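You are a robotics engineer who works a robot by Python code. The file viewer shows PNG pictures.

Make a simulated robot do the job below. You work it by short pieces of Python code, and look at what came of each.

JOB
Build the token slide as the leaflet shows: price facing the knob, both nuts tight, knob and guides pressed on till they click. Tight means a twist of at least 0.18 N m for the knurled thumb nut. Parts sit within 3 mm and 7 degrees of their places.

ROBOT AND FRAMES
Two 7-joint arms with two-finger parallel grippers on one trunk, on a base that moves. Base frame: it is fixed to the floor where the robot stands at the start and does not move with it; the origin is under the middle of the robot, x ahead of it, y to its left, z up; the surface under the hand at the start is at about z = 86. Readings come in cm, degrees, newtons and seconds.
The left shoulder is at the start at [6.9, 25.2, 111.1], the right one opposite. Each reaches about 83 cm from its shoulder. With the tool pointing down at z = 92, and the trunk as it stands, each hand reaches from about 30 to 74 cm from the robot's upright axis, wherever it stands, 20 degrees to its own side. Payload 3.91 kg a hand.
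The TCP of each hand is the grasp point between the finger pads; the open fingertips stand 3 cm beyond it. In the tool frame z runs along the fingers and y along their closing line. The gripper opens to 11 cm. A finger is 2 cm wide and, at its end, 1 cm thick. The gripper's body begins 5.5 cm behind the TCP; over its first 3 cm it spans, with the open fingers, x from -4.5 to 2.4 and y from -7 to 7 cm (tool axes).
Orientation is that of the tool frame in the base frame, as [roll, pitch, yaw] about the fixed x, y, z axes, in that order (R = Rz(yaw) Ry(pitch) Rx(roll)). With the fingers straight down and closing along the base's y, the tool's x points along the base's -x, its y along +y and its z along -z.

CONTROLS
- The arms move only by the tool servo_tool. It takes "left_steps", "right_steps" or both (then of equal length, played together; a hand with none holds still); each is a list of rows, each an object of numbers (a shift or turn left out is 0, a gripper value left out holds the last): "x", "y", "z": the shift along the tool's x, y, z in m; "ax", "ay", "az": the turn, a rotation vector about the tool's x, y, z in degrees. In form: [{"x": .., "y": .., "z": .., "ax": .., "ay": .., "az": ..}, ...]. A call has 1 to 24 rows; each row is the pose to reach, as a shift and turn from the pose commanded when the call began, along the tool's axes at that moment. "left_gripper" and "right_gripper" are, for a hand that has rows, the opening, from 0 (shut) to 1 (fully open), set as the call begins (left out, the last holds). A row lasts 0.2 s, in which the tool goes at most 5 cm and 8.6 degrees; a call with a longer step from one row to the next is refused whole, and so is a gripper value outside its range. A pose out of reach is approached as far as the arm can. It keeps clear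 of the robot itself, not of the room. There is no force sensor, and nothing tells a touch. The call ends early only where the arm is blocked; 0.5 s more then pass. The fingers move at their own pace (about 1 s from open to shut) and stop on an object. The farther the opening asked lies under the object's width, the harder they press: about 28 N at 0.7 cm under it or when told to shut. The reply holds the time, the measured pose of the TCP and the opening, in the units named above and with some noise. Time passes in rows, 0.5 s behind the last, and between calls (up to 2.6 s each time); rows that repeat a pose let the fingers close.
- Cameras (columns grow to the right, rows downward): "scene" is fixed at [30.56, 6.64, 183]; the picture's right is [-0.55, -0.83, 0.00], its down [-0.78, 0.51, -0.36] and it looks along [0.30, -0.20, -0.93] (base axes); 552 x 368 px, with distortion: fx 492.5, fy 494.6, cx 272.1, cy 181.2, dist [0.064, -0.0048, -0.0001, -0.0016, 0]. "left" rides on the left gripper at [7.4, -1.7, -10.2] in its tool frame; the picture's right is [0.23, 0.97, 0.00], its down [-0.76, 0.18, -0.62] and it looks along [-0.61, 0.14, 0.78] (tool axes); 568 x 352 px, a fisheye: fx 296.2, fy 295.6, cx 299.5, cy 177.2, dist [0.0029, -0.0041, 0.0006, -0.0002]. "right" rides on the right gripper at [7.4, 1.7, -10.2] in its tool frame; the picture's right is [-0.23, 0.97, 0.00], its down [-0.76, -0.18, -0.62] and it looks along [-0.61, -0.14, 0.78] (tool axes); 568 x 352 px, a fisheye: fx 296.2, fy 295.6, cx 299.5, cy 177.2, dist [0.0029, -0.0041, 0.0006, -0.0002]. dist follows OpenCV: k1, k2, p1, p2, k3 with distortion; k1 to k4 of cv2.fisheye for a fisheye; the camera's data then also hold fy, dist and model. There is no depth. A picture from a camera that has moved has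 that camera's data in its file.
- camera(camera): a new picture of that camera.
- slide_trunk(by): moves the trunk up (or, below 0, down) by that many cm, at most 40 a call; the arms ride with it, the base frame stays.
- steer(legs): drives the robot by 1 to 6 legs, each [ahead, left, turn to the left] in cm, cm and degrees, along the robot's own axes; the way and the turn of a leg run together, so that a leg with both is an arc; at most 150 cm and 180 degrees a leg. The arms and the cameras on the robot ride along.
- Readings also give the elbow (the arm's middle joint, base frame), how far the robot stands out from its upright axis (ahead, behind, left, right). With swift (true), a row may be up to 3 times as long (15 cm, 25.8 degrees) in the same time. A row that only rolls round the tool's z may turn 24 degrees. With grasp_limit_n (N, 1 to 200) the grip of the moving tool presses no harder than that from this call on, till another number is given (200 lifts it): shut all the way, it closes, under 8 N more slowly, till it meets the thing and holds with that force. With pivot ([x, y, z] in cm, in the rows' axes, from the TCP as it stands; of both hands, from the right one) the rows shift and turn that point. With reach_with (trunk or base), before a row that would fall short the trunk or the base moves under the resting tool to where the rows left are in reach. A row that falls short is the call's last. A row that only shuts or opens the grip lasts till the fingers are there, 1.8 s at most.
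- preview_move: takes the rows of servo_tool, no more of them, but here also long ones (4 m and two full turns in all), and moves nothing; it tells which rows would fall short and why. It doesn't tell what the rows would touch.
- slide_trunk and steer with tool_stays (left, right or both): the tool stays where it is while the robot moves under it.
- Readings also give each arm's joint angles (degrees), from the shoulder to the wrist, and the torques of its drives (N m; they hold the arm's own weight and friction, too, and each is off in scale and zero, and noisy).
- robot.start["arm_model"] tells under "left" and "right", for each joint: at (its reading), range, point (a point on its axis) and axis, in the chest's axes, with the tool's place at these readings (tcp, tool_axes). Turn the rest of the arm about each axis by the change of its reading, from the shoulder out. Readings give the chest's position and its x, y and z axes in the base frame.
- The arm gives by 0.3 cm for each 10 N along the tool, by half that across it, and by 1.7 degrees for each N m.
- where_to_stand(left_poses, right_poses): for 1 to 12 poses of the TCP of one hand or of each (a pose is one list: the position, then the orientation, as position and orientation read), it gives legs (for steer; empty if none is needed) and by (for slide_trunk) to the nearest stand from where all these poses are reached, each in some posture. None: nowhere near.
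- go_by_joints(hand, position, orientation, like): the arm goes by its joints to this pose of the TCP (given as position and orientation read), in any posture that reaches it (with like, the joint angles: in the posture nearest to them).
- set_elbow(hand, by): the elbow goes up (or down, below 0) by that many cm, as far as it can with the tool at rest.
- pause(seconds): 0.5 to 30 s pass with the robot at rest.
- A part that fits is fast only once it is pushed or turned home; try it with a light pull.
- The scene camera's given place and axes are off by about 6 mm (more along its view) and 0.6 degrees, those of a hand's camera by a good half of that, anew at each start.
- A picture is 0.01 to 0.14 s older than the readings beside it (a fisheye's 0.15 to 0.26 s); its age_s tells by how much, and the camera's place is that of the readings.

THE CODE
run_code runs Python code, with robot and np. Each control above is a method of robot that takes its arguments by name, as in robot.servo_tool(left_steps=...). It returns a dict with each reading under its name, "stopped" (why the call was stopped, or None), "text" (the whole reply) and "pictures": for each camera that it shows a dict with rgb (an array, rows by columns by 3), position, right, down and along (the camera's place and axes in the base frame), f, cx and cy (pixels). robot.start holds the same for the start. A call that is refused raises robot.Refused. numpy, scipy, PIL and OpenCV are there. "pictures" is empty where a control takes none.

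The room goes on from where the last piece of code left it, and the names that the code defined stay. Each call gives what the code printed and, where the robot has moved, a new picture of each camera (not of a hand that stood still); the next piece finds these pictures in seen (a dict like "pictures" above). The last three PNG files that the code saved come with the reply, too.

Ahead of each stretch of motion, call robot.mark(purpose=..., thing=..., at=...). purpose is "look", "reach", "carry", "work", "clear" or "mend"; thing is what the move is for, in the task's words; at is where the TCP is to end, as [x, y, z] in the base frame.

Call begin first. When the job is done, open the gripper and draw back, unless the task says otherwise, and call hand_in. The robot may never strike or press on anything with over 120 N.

Request:
begin()

```text
The code runs in /workdir/runs/start0.
t: 0.0
left_position: [36.02, 6.13, 118.78]
left_orientation: [-179.9, 0.1, 179.9]
left_gripper_width: 11.0
left_joint angles: [142.9, 20.6, -68.0, 104.8, 121.6, -111.2, 94.8]
left_joint torques: [13.58, 0.55, 7.21, -3.06, 0.11, 0.02, 0.01]
left_elbow: [35.98, 34.56, 125.08]
right_position: [36.9, -22.56, 111.32]
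right_orientation: [-179.9, -0.1, -180.0]
right_gripper_width: 11.01
right_joint angles: [127.8, 49.9, -61.6, 123.3, -63.9, 115.2, -99.3]
right_joint torques: [13.5, -1.67, 6.07, -3.03, -0.2, 0.13, -0.12]
right_elbow: [29.78, -48.92, 116.32]
trunk travel left (down, up): [-37.5, 13.9]
robot x, y, heading: [-0.08, 0.21, -0.1]
stands out: [43.7, 30.0, 41.0, 56.4]
chest position: [5.08, 0.04, 112.0]
chest axes: [[0.8749, 0.0, -0.4843], [0.0, 1.0, 0.0], [0.4843, 0.0, 0.8749]]
at 0 s; pictures: scene, right, left
```

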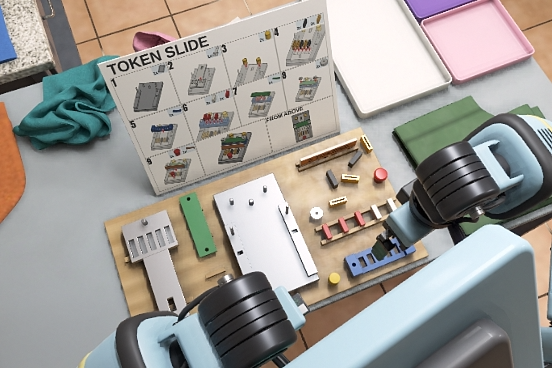

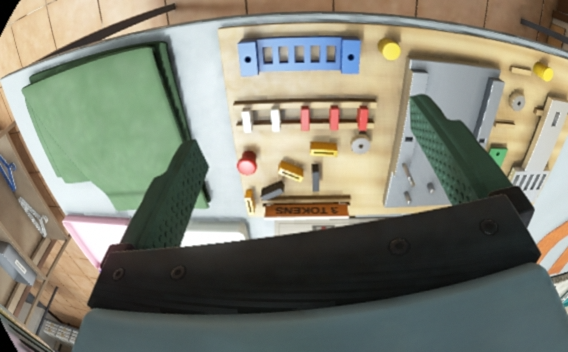

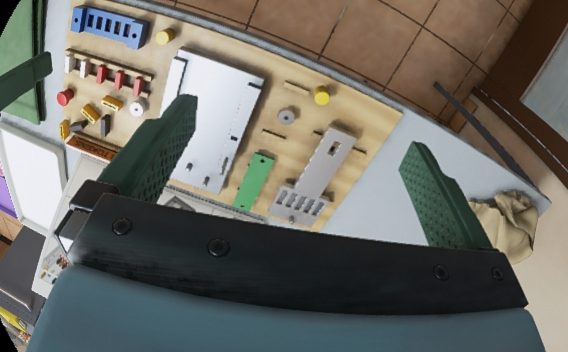

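```python
import os, cv2
from PIL import Image
print(os.getcwd(), os.listdir('.'))
print(robot.start.keys())
print(robot.start['text'])
for k,v in robot.start['pictures'].items():
    print(k, {a:b for a,b in v.items() if a!='rgb'})
print(robot.start['arm_model'])
def crop(img, box, s, name):
    x0,y0,x1,y1=box
    im=Image.fromarray(img[y0:y1,x0:x1]).resize(((x1-x0)*s,(y1-y0)*s),Image.LANCZOS)
    im.save(name)
sc=robot.start['pictures']['scene']['rgb']
crop(sc,(90,0,350,200),5,'a.png')
crop(sc,(100,120,440,330),4,'b.png')
```

```text
/workdir/runs/start0 ['now.json', '.link', '.new', '.mark', '.shown', 'printed.txt', 'pics']
dict_keys(['stopped', 'text', 't', 'left_position', 'left_orientation', 'left_gripper_width', 'left_joint angles', 'left_joint torques', 'left_elbow', 'right_position', 'right_orientation', 'right_gripper_width', 'right_joint angles', 'right_joint torques', 'right_elbow', 'trunk travel left (down, up)', 'robot x, y, heading', 'stands out', 'chest position', 'chest axes', 'pictures', 'arm_model'])
t: 0.0
left_position: [36.02, 6.13, 118.78]
left_orientation: [-179.9, 0.1, 179.9]
left_gripper_width: 11.0
left_joint angles: [142.9, 20.6, -68.0, 104.8, 121.6, -111.2, 94.8]
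left_joint torques: [13.58, 0.55, 7.21, -3.06, 0.11, 0.02, 0.01]
left_elbow: [35.98, 34.56, 125.08]
right_position: [36.9, -22.56, 111.32]
right_orientation: [-179.9, -0.1, -180.0]
right_gripper_width: 11.01
right_joint angles: [127.8, 49.9, -61.6, 123.3, -63.9, 115.2, -99.3]
right_joint torques: [13.5, -1.67, 6.07, -3.03, -0.2, 0.13, -0.12]
right_elbow: [29.78, -48.92, 116.32]
trunk travel left (down, up): [-37.5, 13.9]
robot x, y, heading: [-0.08, 0.21, -0.1]
stands out: [43.7, 30.0, 41.0, 56.4]
chest position: [5.08, 0.04, 112.0]
chest axes: [[0.8749, 0.0, -0.4843], [0.0, 1.0, 0.0], [0.4843, 0.0, 0.8749]]
scene {'position': array([ 30.56,   6.64, 183.  ]), 'right': array([-0.5504, -0.8349,  0.    ]), 'down': array([-0.7779,  0.5128, -0.3633]), 'along': array([ 0.3033, -0.2   , -0.9317]), 'f': 492.5, 'cx': 272.1, 'cy': 181.2, 'fy': 494.6, 'dist': array([ 0.064 , -0.0048, -0.0001, -0.0016,  0.    ]), 'model': 'radial', 'age_s': 0.047}
right {'position': array([ 29.47, -20.78, 121.59]), 'right': array([0.2265, 0.9741, 0.0014]), 'down': array([ 0.7608, -0.1777,  0.6242]), 'along': array([ 0.6082, -0.1403, -0.7813]), 'f': 296.2, 'cx': 299.5, 'cy': 177.2, 'fy': 295.6, 'dist': array([ 0.0029, -0.0041,  0.0006, -0.0002]), 'model': 'fisheye', 'age_s': 0.212}
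left {'position': array([ 28.7 ,   4.36, 128.94]), 'right': array([-2.274e-01,  9.738e-01, -5.000e-04]), 'down': array([0.7615, 0.1782, 0.6232]), 'along': array([ 0.607 ,  0.1414, -0.7821]), 'f': 296.2, 'cx': 299.5, 'cy': 177.2, 'fy': 295.6, 'dist': array([ 0.0029, -0.0041,  0.0006, -0.0002]), 'model': 'fisheye', 'age_s': 0.227}
{'left': {'at': [142.89, 20.57, -67.98, 104.77, 121.57, -111.23, 94.75], 'range': [[-66.0, 170.0], [-23.0, 147.0], [-147.0, 147.0], [2.0, 144.0], [-164.0, 164.0], [-115.0, 115.0], [-172.0, 172.0]], 'point': [[2.0, 18.2, 0.0], [2.0, 25.2, 0.0], [7.64, 28.71, 7.45], [20.49, 34.29, 26.31], [19.66, 25.51, 31.59], [14.59, 6.11, 37.43], [17.25, 6.11, 32.62]], 'axis': [[0.0, -1.0, 0.0], [-0.7974, 0.0, 0.6034], [-0.5649, -0.3513, -0.7466], [0.8188, -0.351, -0.4544], [0.2431, 0.9289, -0.2795], [-0.8718, 0.0829, -0.4828], [-0.4845, 0.0002, 0.8748]], 'slides': [False, False, False, False, False, False, False], 'tcp': [23.79, 6.1, 20.81], 'tool_axes': [[-0.8748, 0.0001, -0.4845], [0.0002, 1.0, -0.0002], [0.4845, -0.0002, -0.8748]]}, 'right': {'at': [127.83, 49.94, -61.59, 123.29, -63.92, 115.16, -99.26], 'range': [[-66.0, 170.0], [-23.0, 147.0], [-147.0, 147.0], [2.0, 144.0], [-164.0, 164.0], [-115.0, 115.0], [-172.0, 172.0]], 'point': [[2.0, -18.2, 0.0], [2.0, -25.2, 0.0], [7.08, -32.84, 3.94], [19.64, -48.97, 15.5], [20.54, -41.18, 22.14], [18.89, -22.52, 31.39], [21.56, -22.52, 26.58]], 'axis': [[0.0, -1.0, 0.0], [0.6133, 0.0, -0.7898], [0.5084, -0.7653, 0.3948], [-0.8271, -0.3063, 0.4713], [-0.0786, 0.8933, 0.4426], [-0.8635, 0.1608, -0.478], [0.4843, 0.0001, -0.8749]], 'slides': [False, False, False, False, False, False, False], 'tcp': [28.1, -22.52, 14.76], 'tool_axes': [[-0.8749, 0.0, -0.4843], [-0.0001, 1.0, 0.0001], [0.4843, 0.0001, -0.8749]]}}
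at 0 s; pictures: a.png, b.png
```

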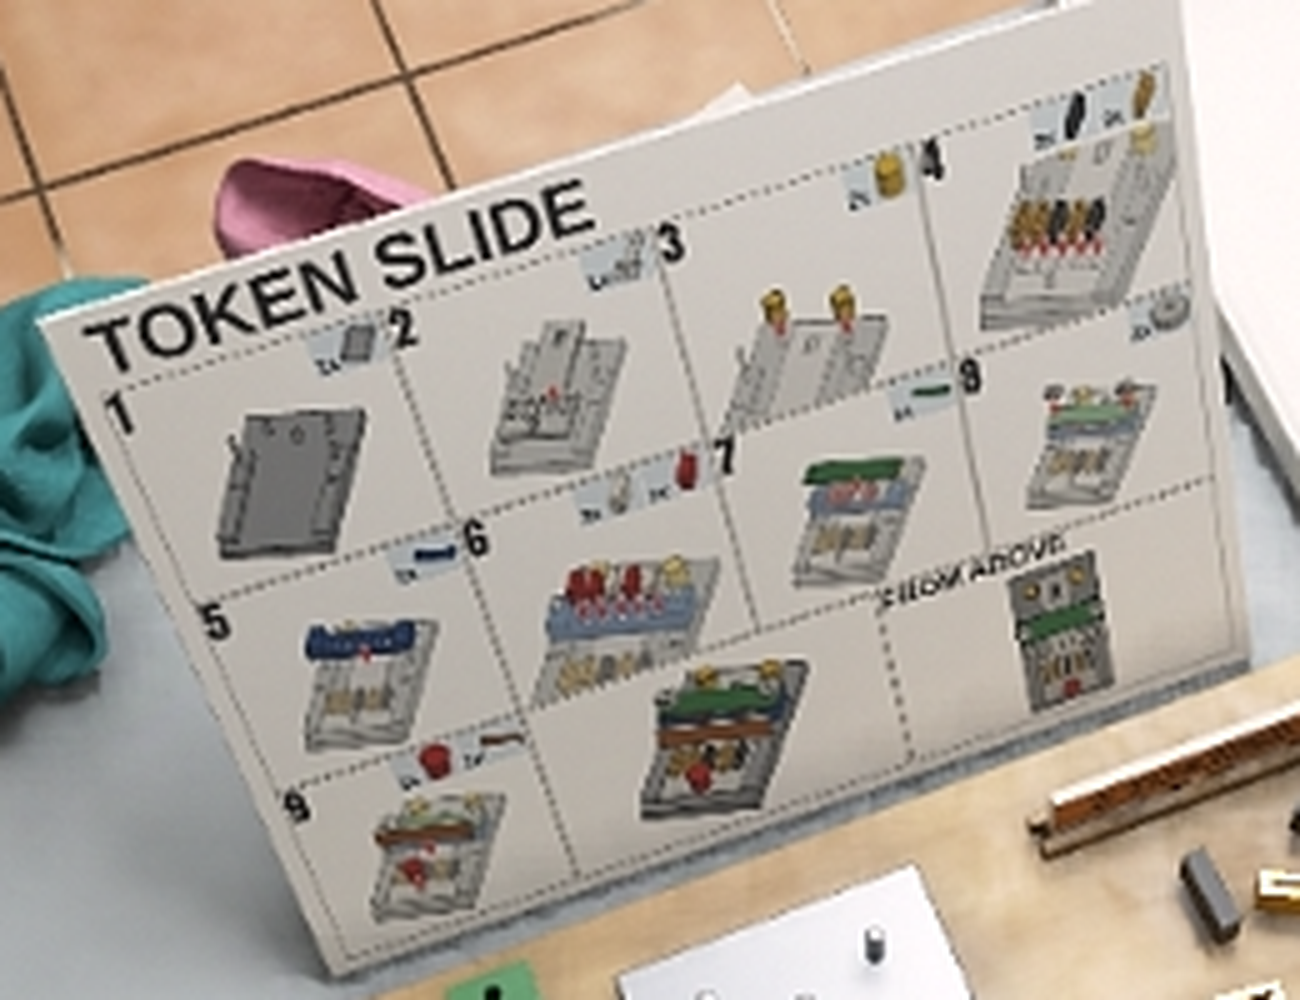

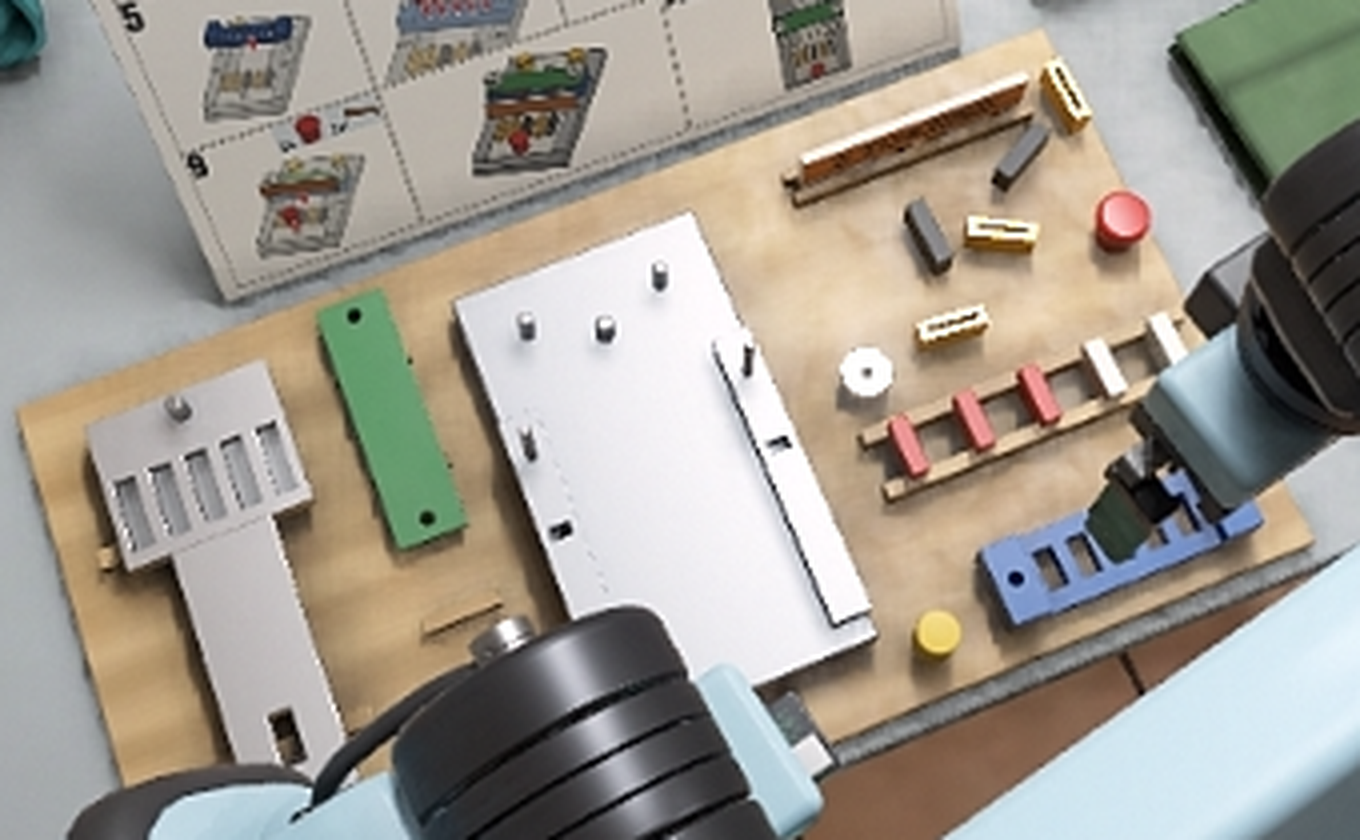

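```python
from scipy.spatial.transform import Rotation as Rot
from scipy.optimize import least_squares
def avgpic(cam,n=8):
    ims=[];
    for i in range(n):
        r=robot.camera(camera=cam); p=r['pictures'][cam]; ims.append(p['rgb'].astype(np.float32))
    p=dict(p); p['rgb']=np.clip(np.mean(ims,0),0,255).astype(np.uint8); p['rgbf']=np.mean(ims,0)
    return p
def proj(p,P):
    P=np.asarray(P,float); sh=P.shape[:-1]; P=P.reshape(-1,3)-p['position']
    X=P@p['right'];Y=P@p['down'];Z=P@p['along']
    d=p['dist']
    if p['model']=='fisheye':
        r=np.hypot(X,Y); th=np.arctan2(r,Z)
        td=th*(1+d[0]*th**2+d[1]*th**4+d[2]*th**6+d[3]*th**8)
        s=td/np.maximum(r,1e-9); x=X*s;y=Y*s
    else:
        x0=X/Z;y0=Y/Z;r2=x0**2+y0**2
        k=1+d[0]*r2+d[1]*r2**2+d[4]*r2**3
        x=x0*k+2*d[2]*x0*y0+d[3]*(r2+2*x0**2); y=y0*k+d[2]*(r2+2*y0**2)+2*d[3]*x0*y0
    return np.stack([p['f']*x+p['cx'],p['fy']*y+p['cy']],-1).reshape(sh+(2,))
def ray(p,uv):
    uv=np.asarray(uv,float).reshape(-1,1,2)
    K=np.array([[p['f'],0,p['cx']],[0,p['fy'],p['cy']],[0,0,1]])
    if p['model']=='fisheye':
        xy=(uv[:,0]-[p['cx'],p['cy']])/[p['f'],p['fy']]; td=np.hypot(*xy.T); th=td.copy(); d=p['dist']
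        for _ in range(20): th=td/(1+d[0]*th**2+d[1]*th**4+d[2]*th**6+d[3]*th**8)
        s=np.sin(th)/np.maximum(td,1e-9); v=np.c_[xy*s[:,None],np.cos(th)]
    else:
        xy=cv2.undistortPoints(uv,K,np.array(p['dist']))[:,0]; v=np.c_[xy,np.ones(len(xy))]
    v=v@np.array([p['right'],p['down'],p['along']]); return v/np.linalg.norm(v,axis=1)[:,None]
def back(p,uv,z):
    v=ray(p,uv); t=(z-p['position'][2])/v[:,2]; return np.squeeze(p['position']+v*t[:,None])
def tri(obs):
    A=np.zeros((3,3));b=np.zeros(3)
    for p,uv in obs:
        v=ray(p,uv)[0]; M=np.eye(3)-np.outer(v,v); A+=M;b+=M@p['position']
    X=np.linalg.solve(A,b)
    return X,[np.round(proj(p,X)-uv,1) for p,uv in obs]
def ortho(p,z,xr,yr,s,name=None,grid=1):
    # picture up = +x, picture right = -y
    xs=xr[1]-(np.arange(int((xr[1]-xr[0])*s))+.5)/s; ys=yr[1]-(np.arange(int((yr[1]-yr[0])*s))+.5)/s
    Y,X=np.meshgrid(ys,xs); uv=proj(p,np.stack([X,Y,np.full_like(X,z)],-1)).astype(np.float32)
    im=cv2.remap(p['rgb'],uv[...,0],uv[...,1],cv2.INTER_CUBIC)
    if grid:
        im=np.ascontiguousarray(im)
        for x in np.arange(np.ceil(xr[0]/grid)*grid,xr[1],grid):
            r=int((xr[1]-x)*s); cv2.line(im,(0,r),(8,r),(255,0,255),1); cv2.putText(im,f'{x:g}',(10,r+4),0,0.4,(255,0,255),1)
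        for y in np.arange(np.ceil(yr[0]/grid)*grid,yr[1],grid):
            c=int((yr[1]-y)*s); cv2.line(im,(c,0),(c,8),(255,0,255),1); cv2.putText(im,f'{y:g}',(c-10,20),0,0.4,(255,0,255),1)
    if name: Image.fromarray(im).save(name)
    return im
S0=avgpic('scene',10); R0=avgpic('right',8); L0=avgpic('left',8)
ortho(S0,86,(22,66),(-38,32),20,'a.png',2)
ortho(R0,86,(22,66),(-38,32),20,'b.png',2)
ortho(L0,86,(22,66),(-38,32),20,'c.png',2)
import time
```

```text
at 0 s; pictures: a.png, b.png, c.png
```

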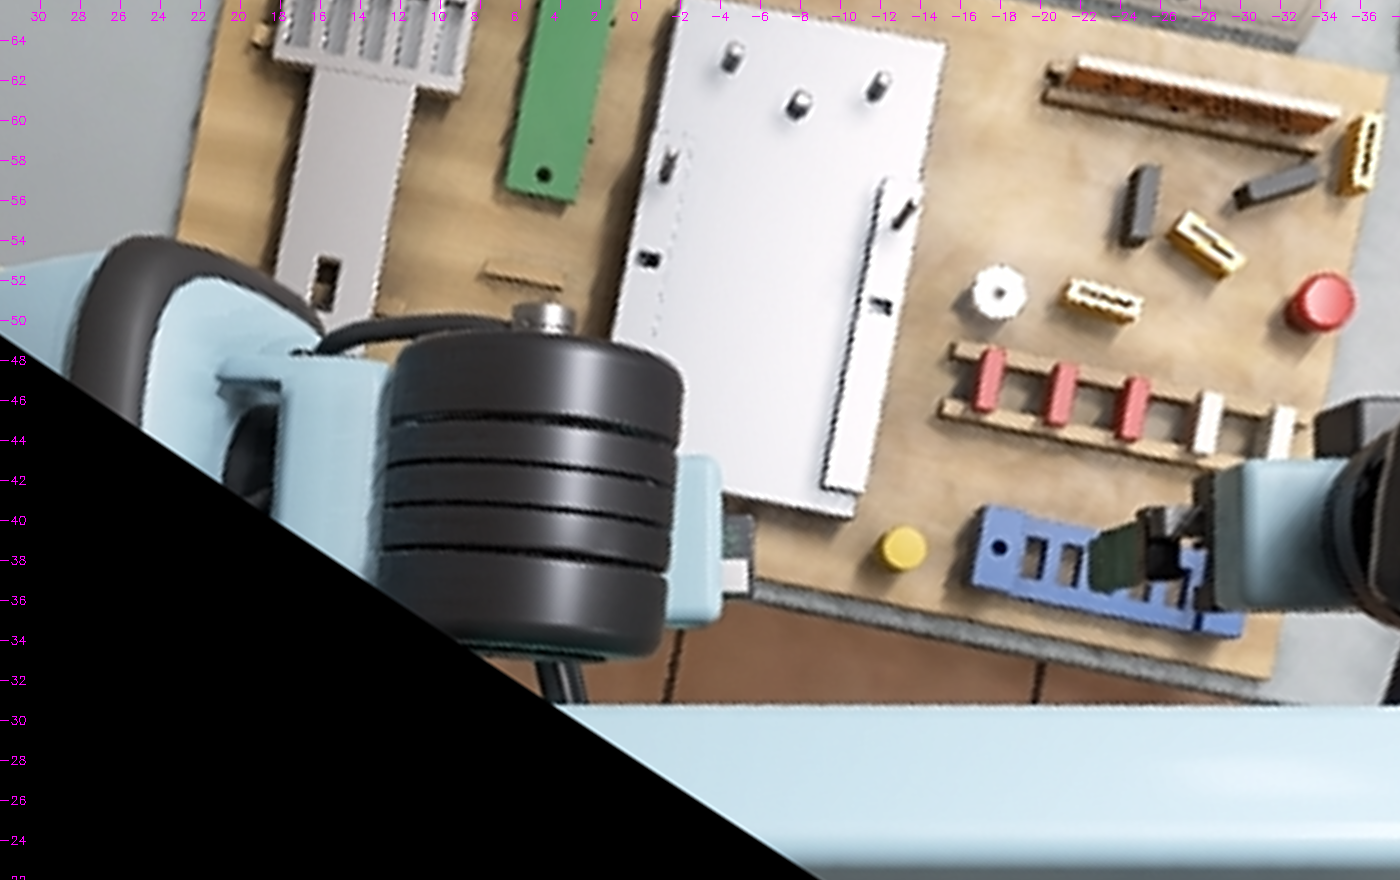

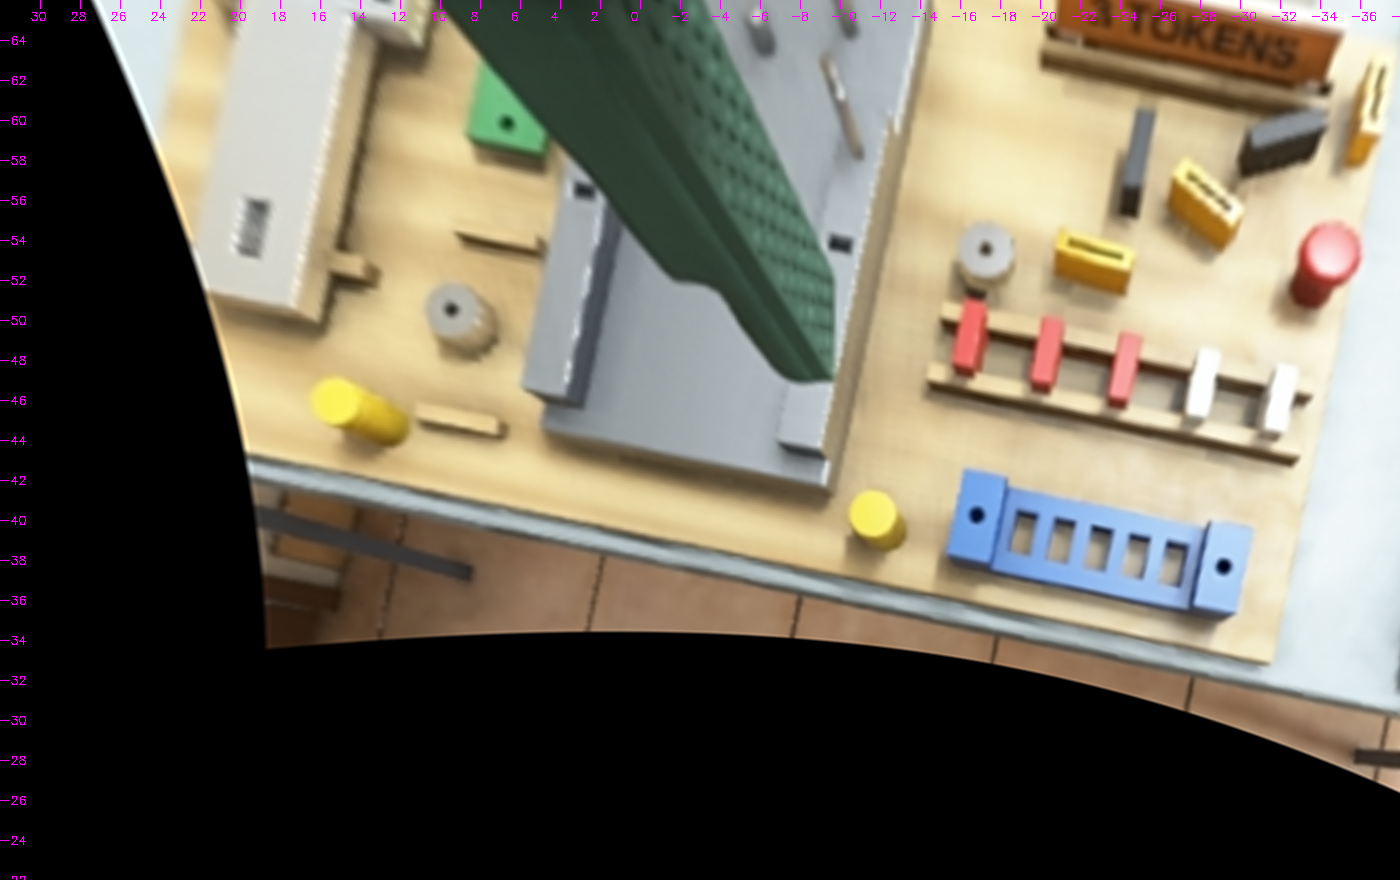

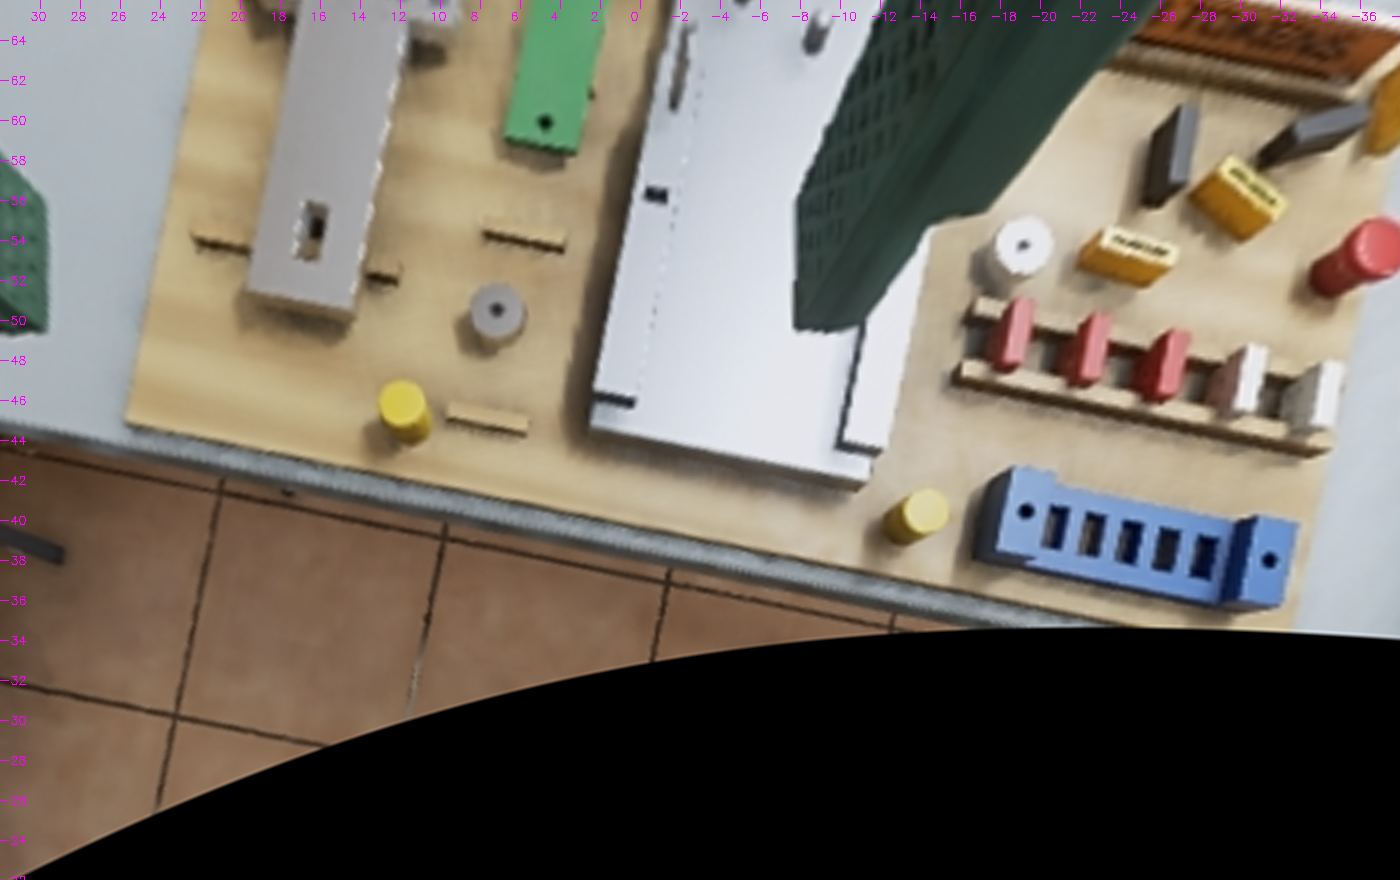

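```python
S0=avgpic('scene',20)
# leaflet corners
TL=(97.5,63);TR=(323,-6);BR=(339.5,133);BL=(156,195)
H=cv2.getPerspectiveTransform(np.float32([[0,0],[1800,0],[1800,1270],[0,1270]]),np.float32([TL,TR,BR,BL]))
im=cv2.warpPerspective(S0['rgb'],H,(1800,1270),flags=cv2.INTER_LANCZOS4|cv2.WARP_INVERSE_MAP)
Image.fromarray(im).save('a.png')
Image.fromarray(cv2.resize(im[100:800,900:1800],None,fx=1.5,fy=1.5,interpolation=cv2.INTER_CUBIC)).save('b.png')
ortho(S0,86,(30,78),(-38,28),20,'c.png',2)
```

```text
at 0 s; pictures: a.png, b.png, c.png
```

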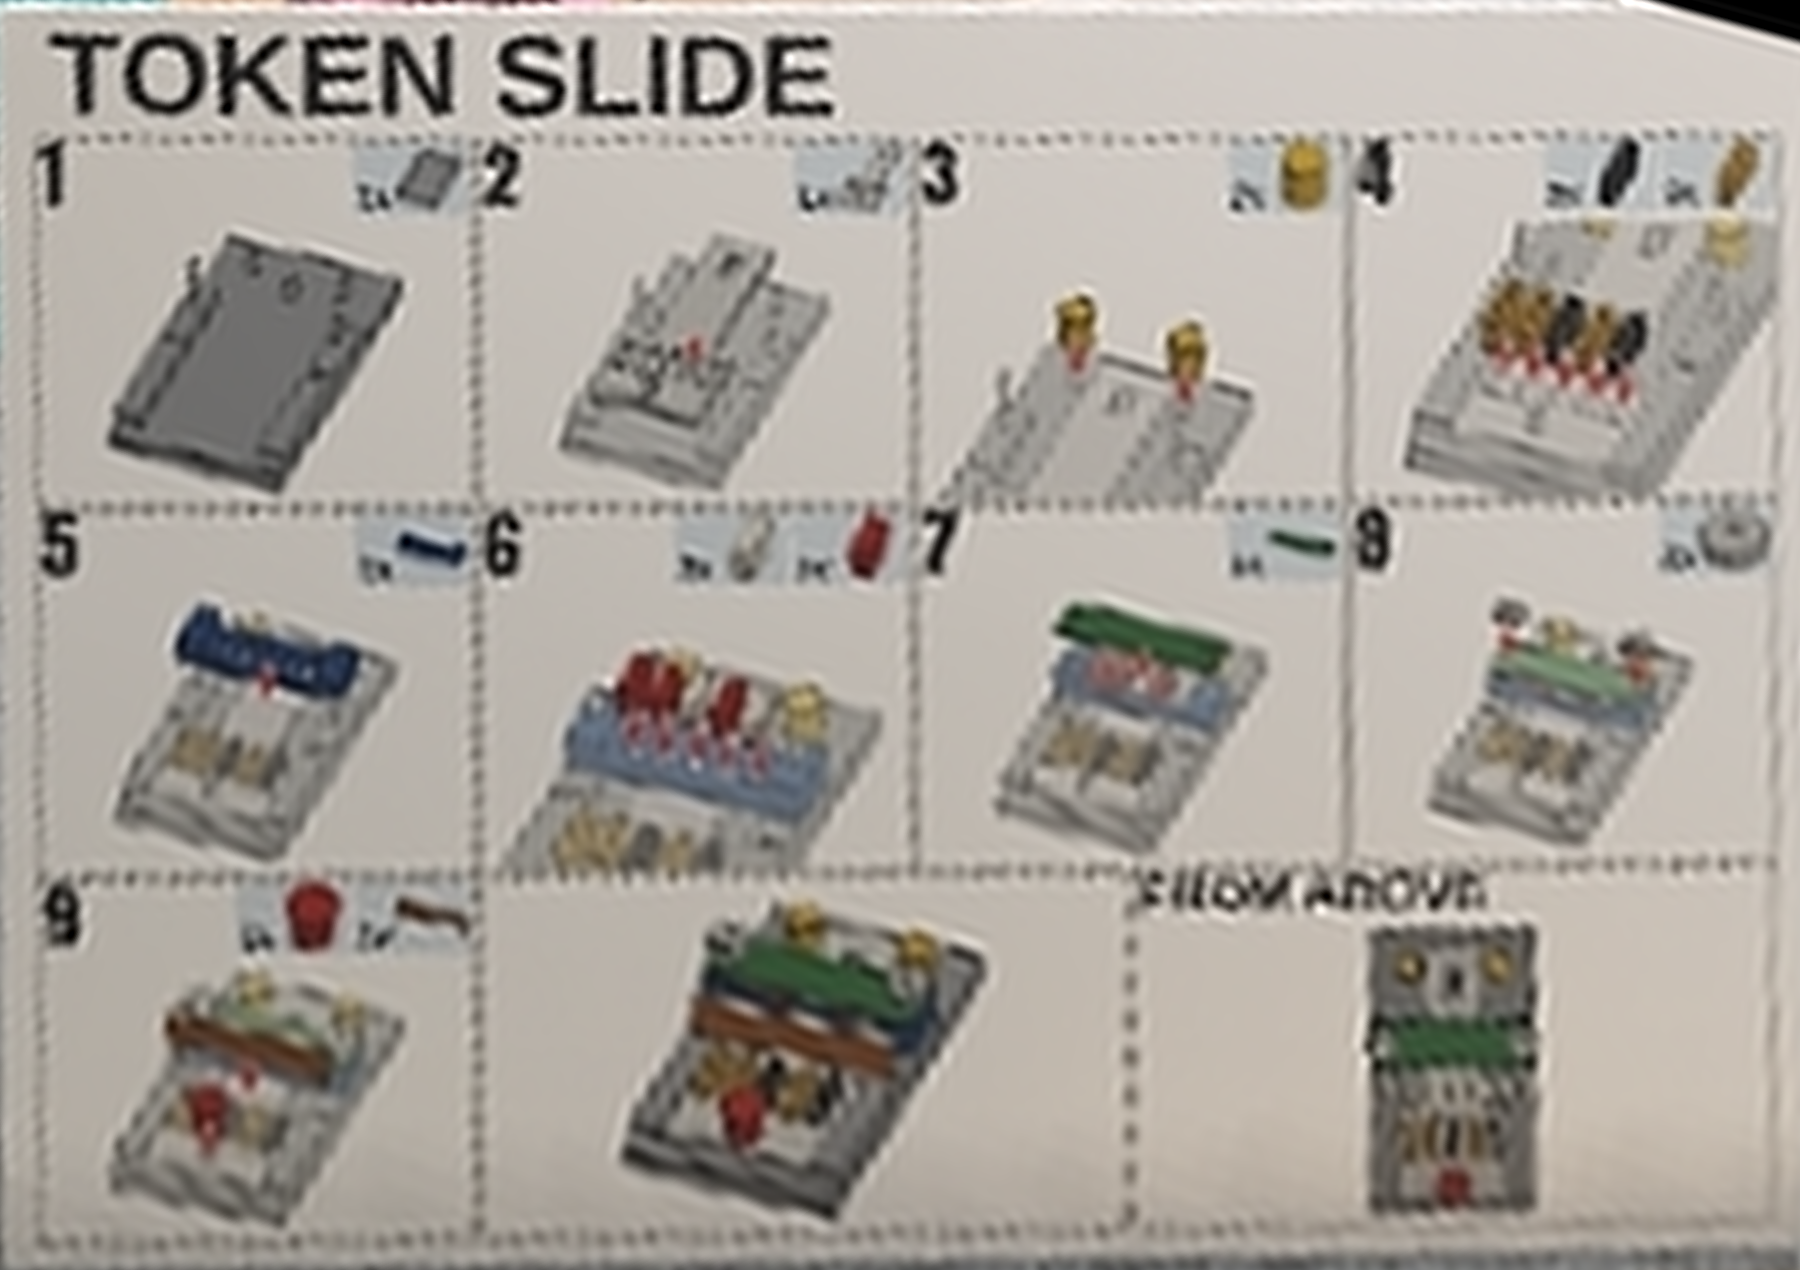

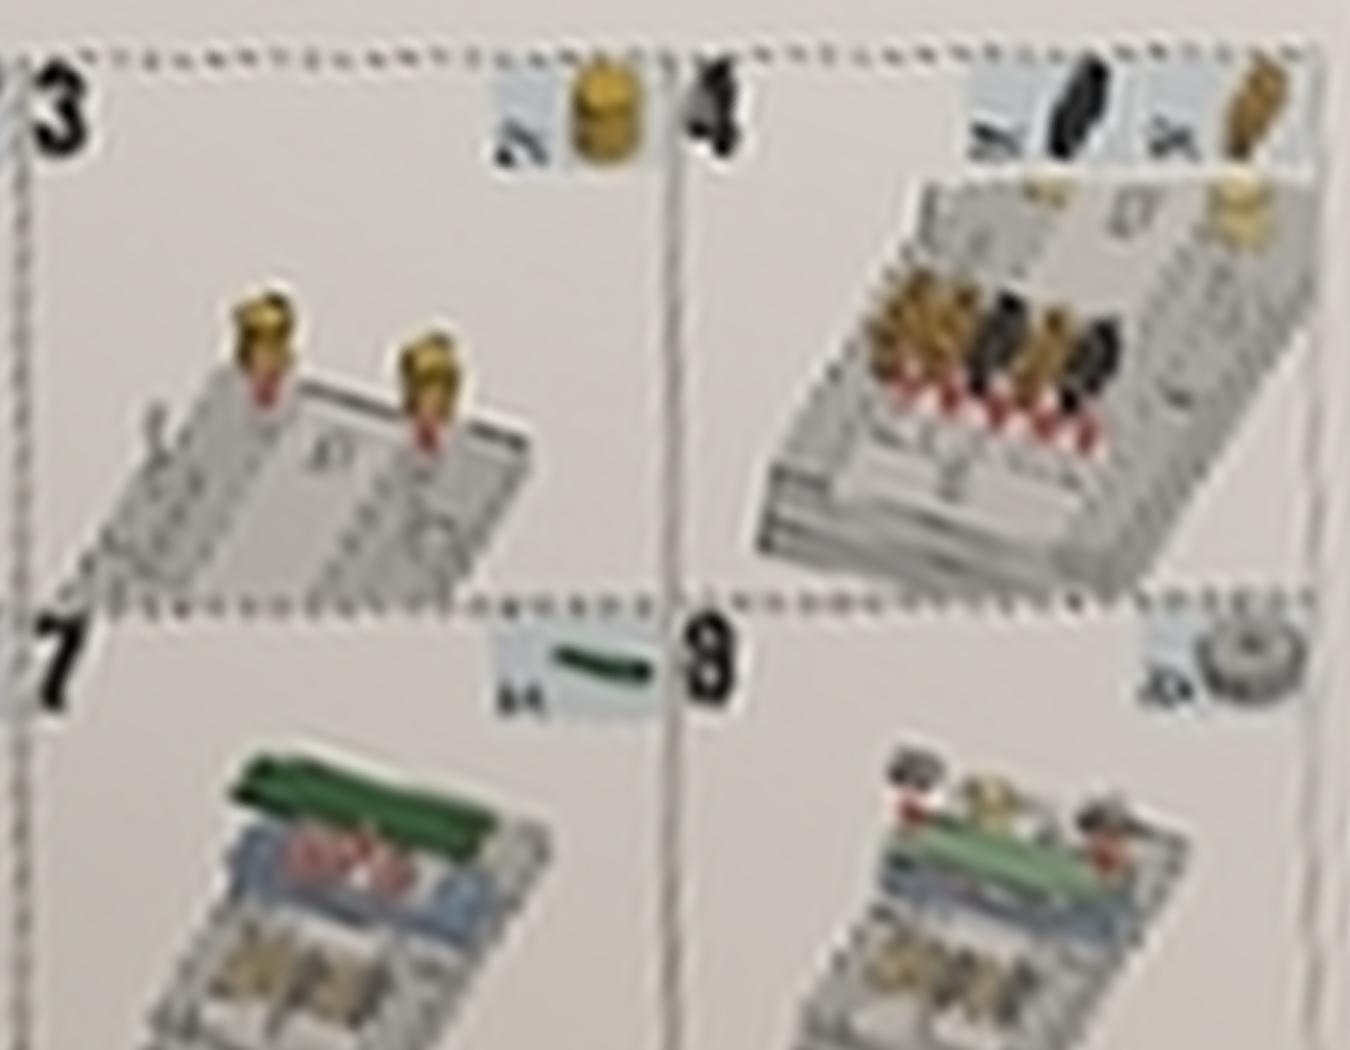

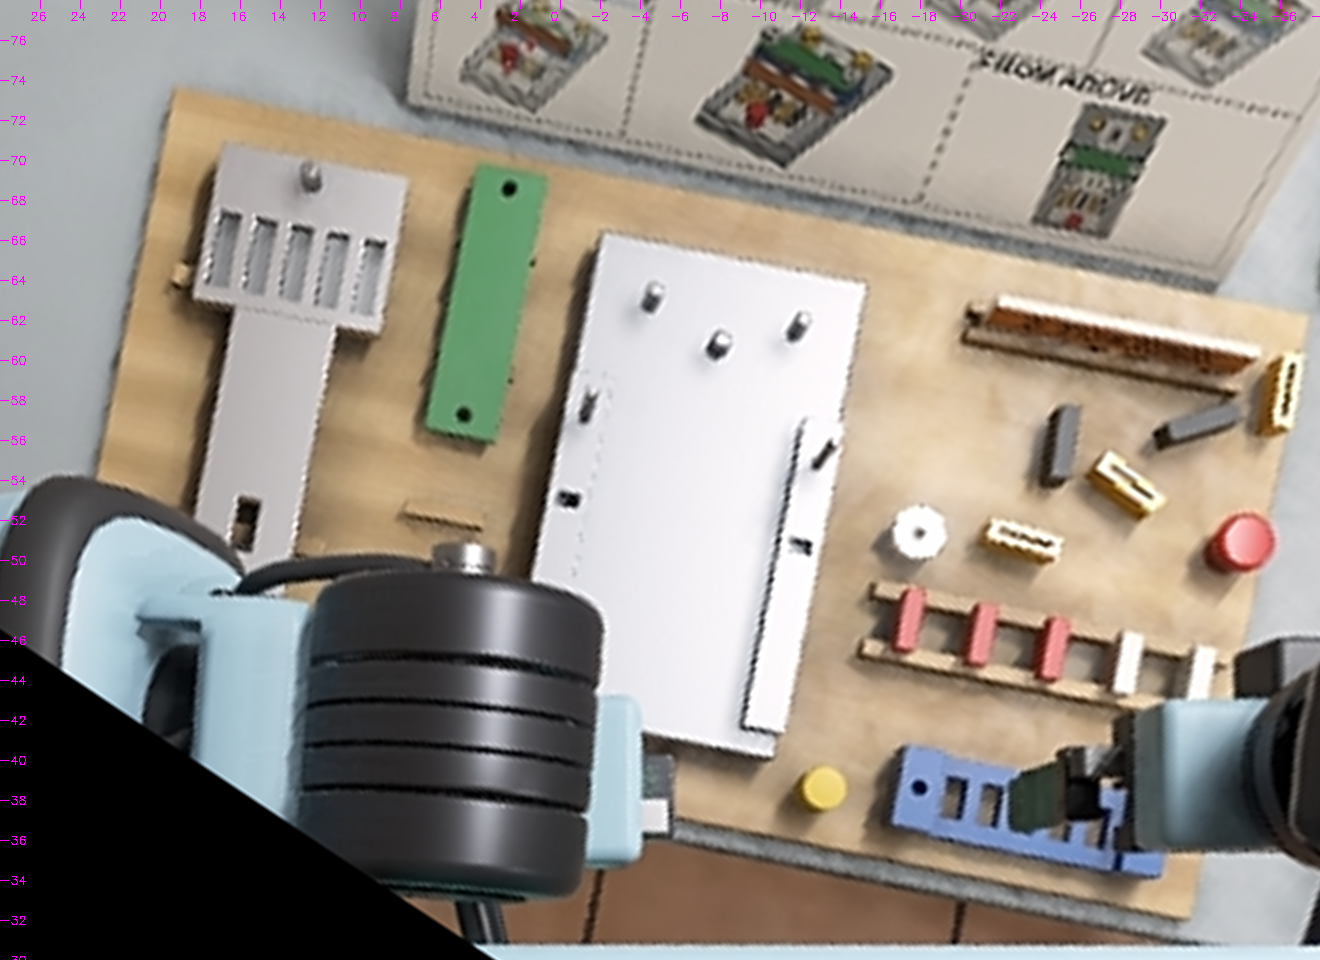

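```python
def zoom(p,box,s,name,pts=None,step=10,gain=None,interp=cv2.INTER_CUBIC,lines=None):
    x0,y0,x1,y1=[int(b) for b in box]
    img=p['rgb'] if isinstance(p,dict) else p
    M=np.array([[s,0,-(x0-.5)*s-.5],[0,s,-(y0-.5)*s-.5]],float)
    im=cv2.warpAffine(img,M,((x1-x0)*s,(y1-y0)*s),flags=interp)
    if gain is not None:
        lo,hi=gain; im=np.clip((im.astype(float)-lo)*255/(hi-lo),0,255).astype(np.uint8)
    im=np.ascontiguousarray(im)
    for x in range(int(np.ceil(x0/step)*step),x1,step):
        c=int((x-x0+.5)*s); cv2.line(im,(c,0),(c,7),(255,0,255),1); cv2.putText(im,str(x),(c-12,18),0,0.38,(255,0,255),1)
    for y in range(int(np.ceil(y0/step)*step),y1,step):
        r=int((y-y0+.5)*s); cv2.line(im,(0,r),(7,r),(255,0,255),1); cv2.putText(im,str(y),(9,r+4),0,0.38,(255,0,255),1)
    T=lambda q:(int(round(((q[0]-x0+.5)*s-.5)*16)),int(round(((q[1]-y0+.5)*s-.5)*16)))
    if pts is not None:
        for q in np.asarray(pts).reshape(-1,2): cv2.circle(im,T(q),40,(0,255,255),1,cv2.LINE_AA,4)
    if lines is not None:
        for L in lines:
            for a,b in zip(L[:-1],L[1:]):
                if np.abs(a).max()<3000 and np.abs(b).max()<3000: cv2.line(im,T(a),T(b),(255,0,255),1,cv2.LINE_AA,4)
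    if name: Image.fromarray(im).save(name)
    return im
R0=avgpic('right',12); L0=avgpic('left',12)
zoom(R0,(210,15,568,235),5,'a.png')
zoom(L0,(40,0,420,240),4,'b.png')
zoom(S0,(100,120,440,330),5,'c.png')
```

```text
at 0 s; pictures: a.png, b.png, c.png
```

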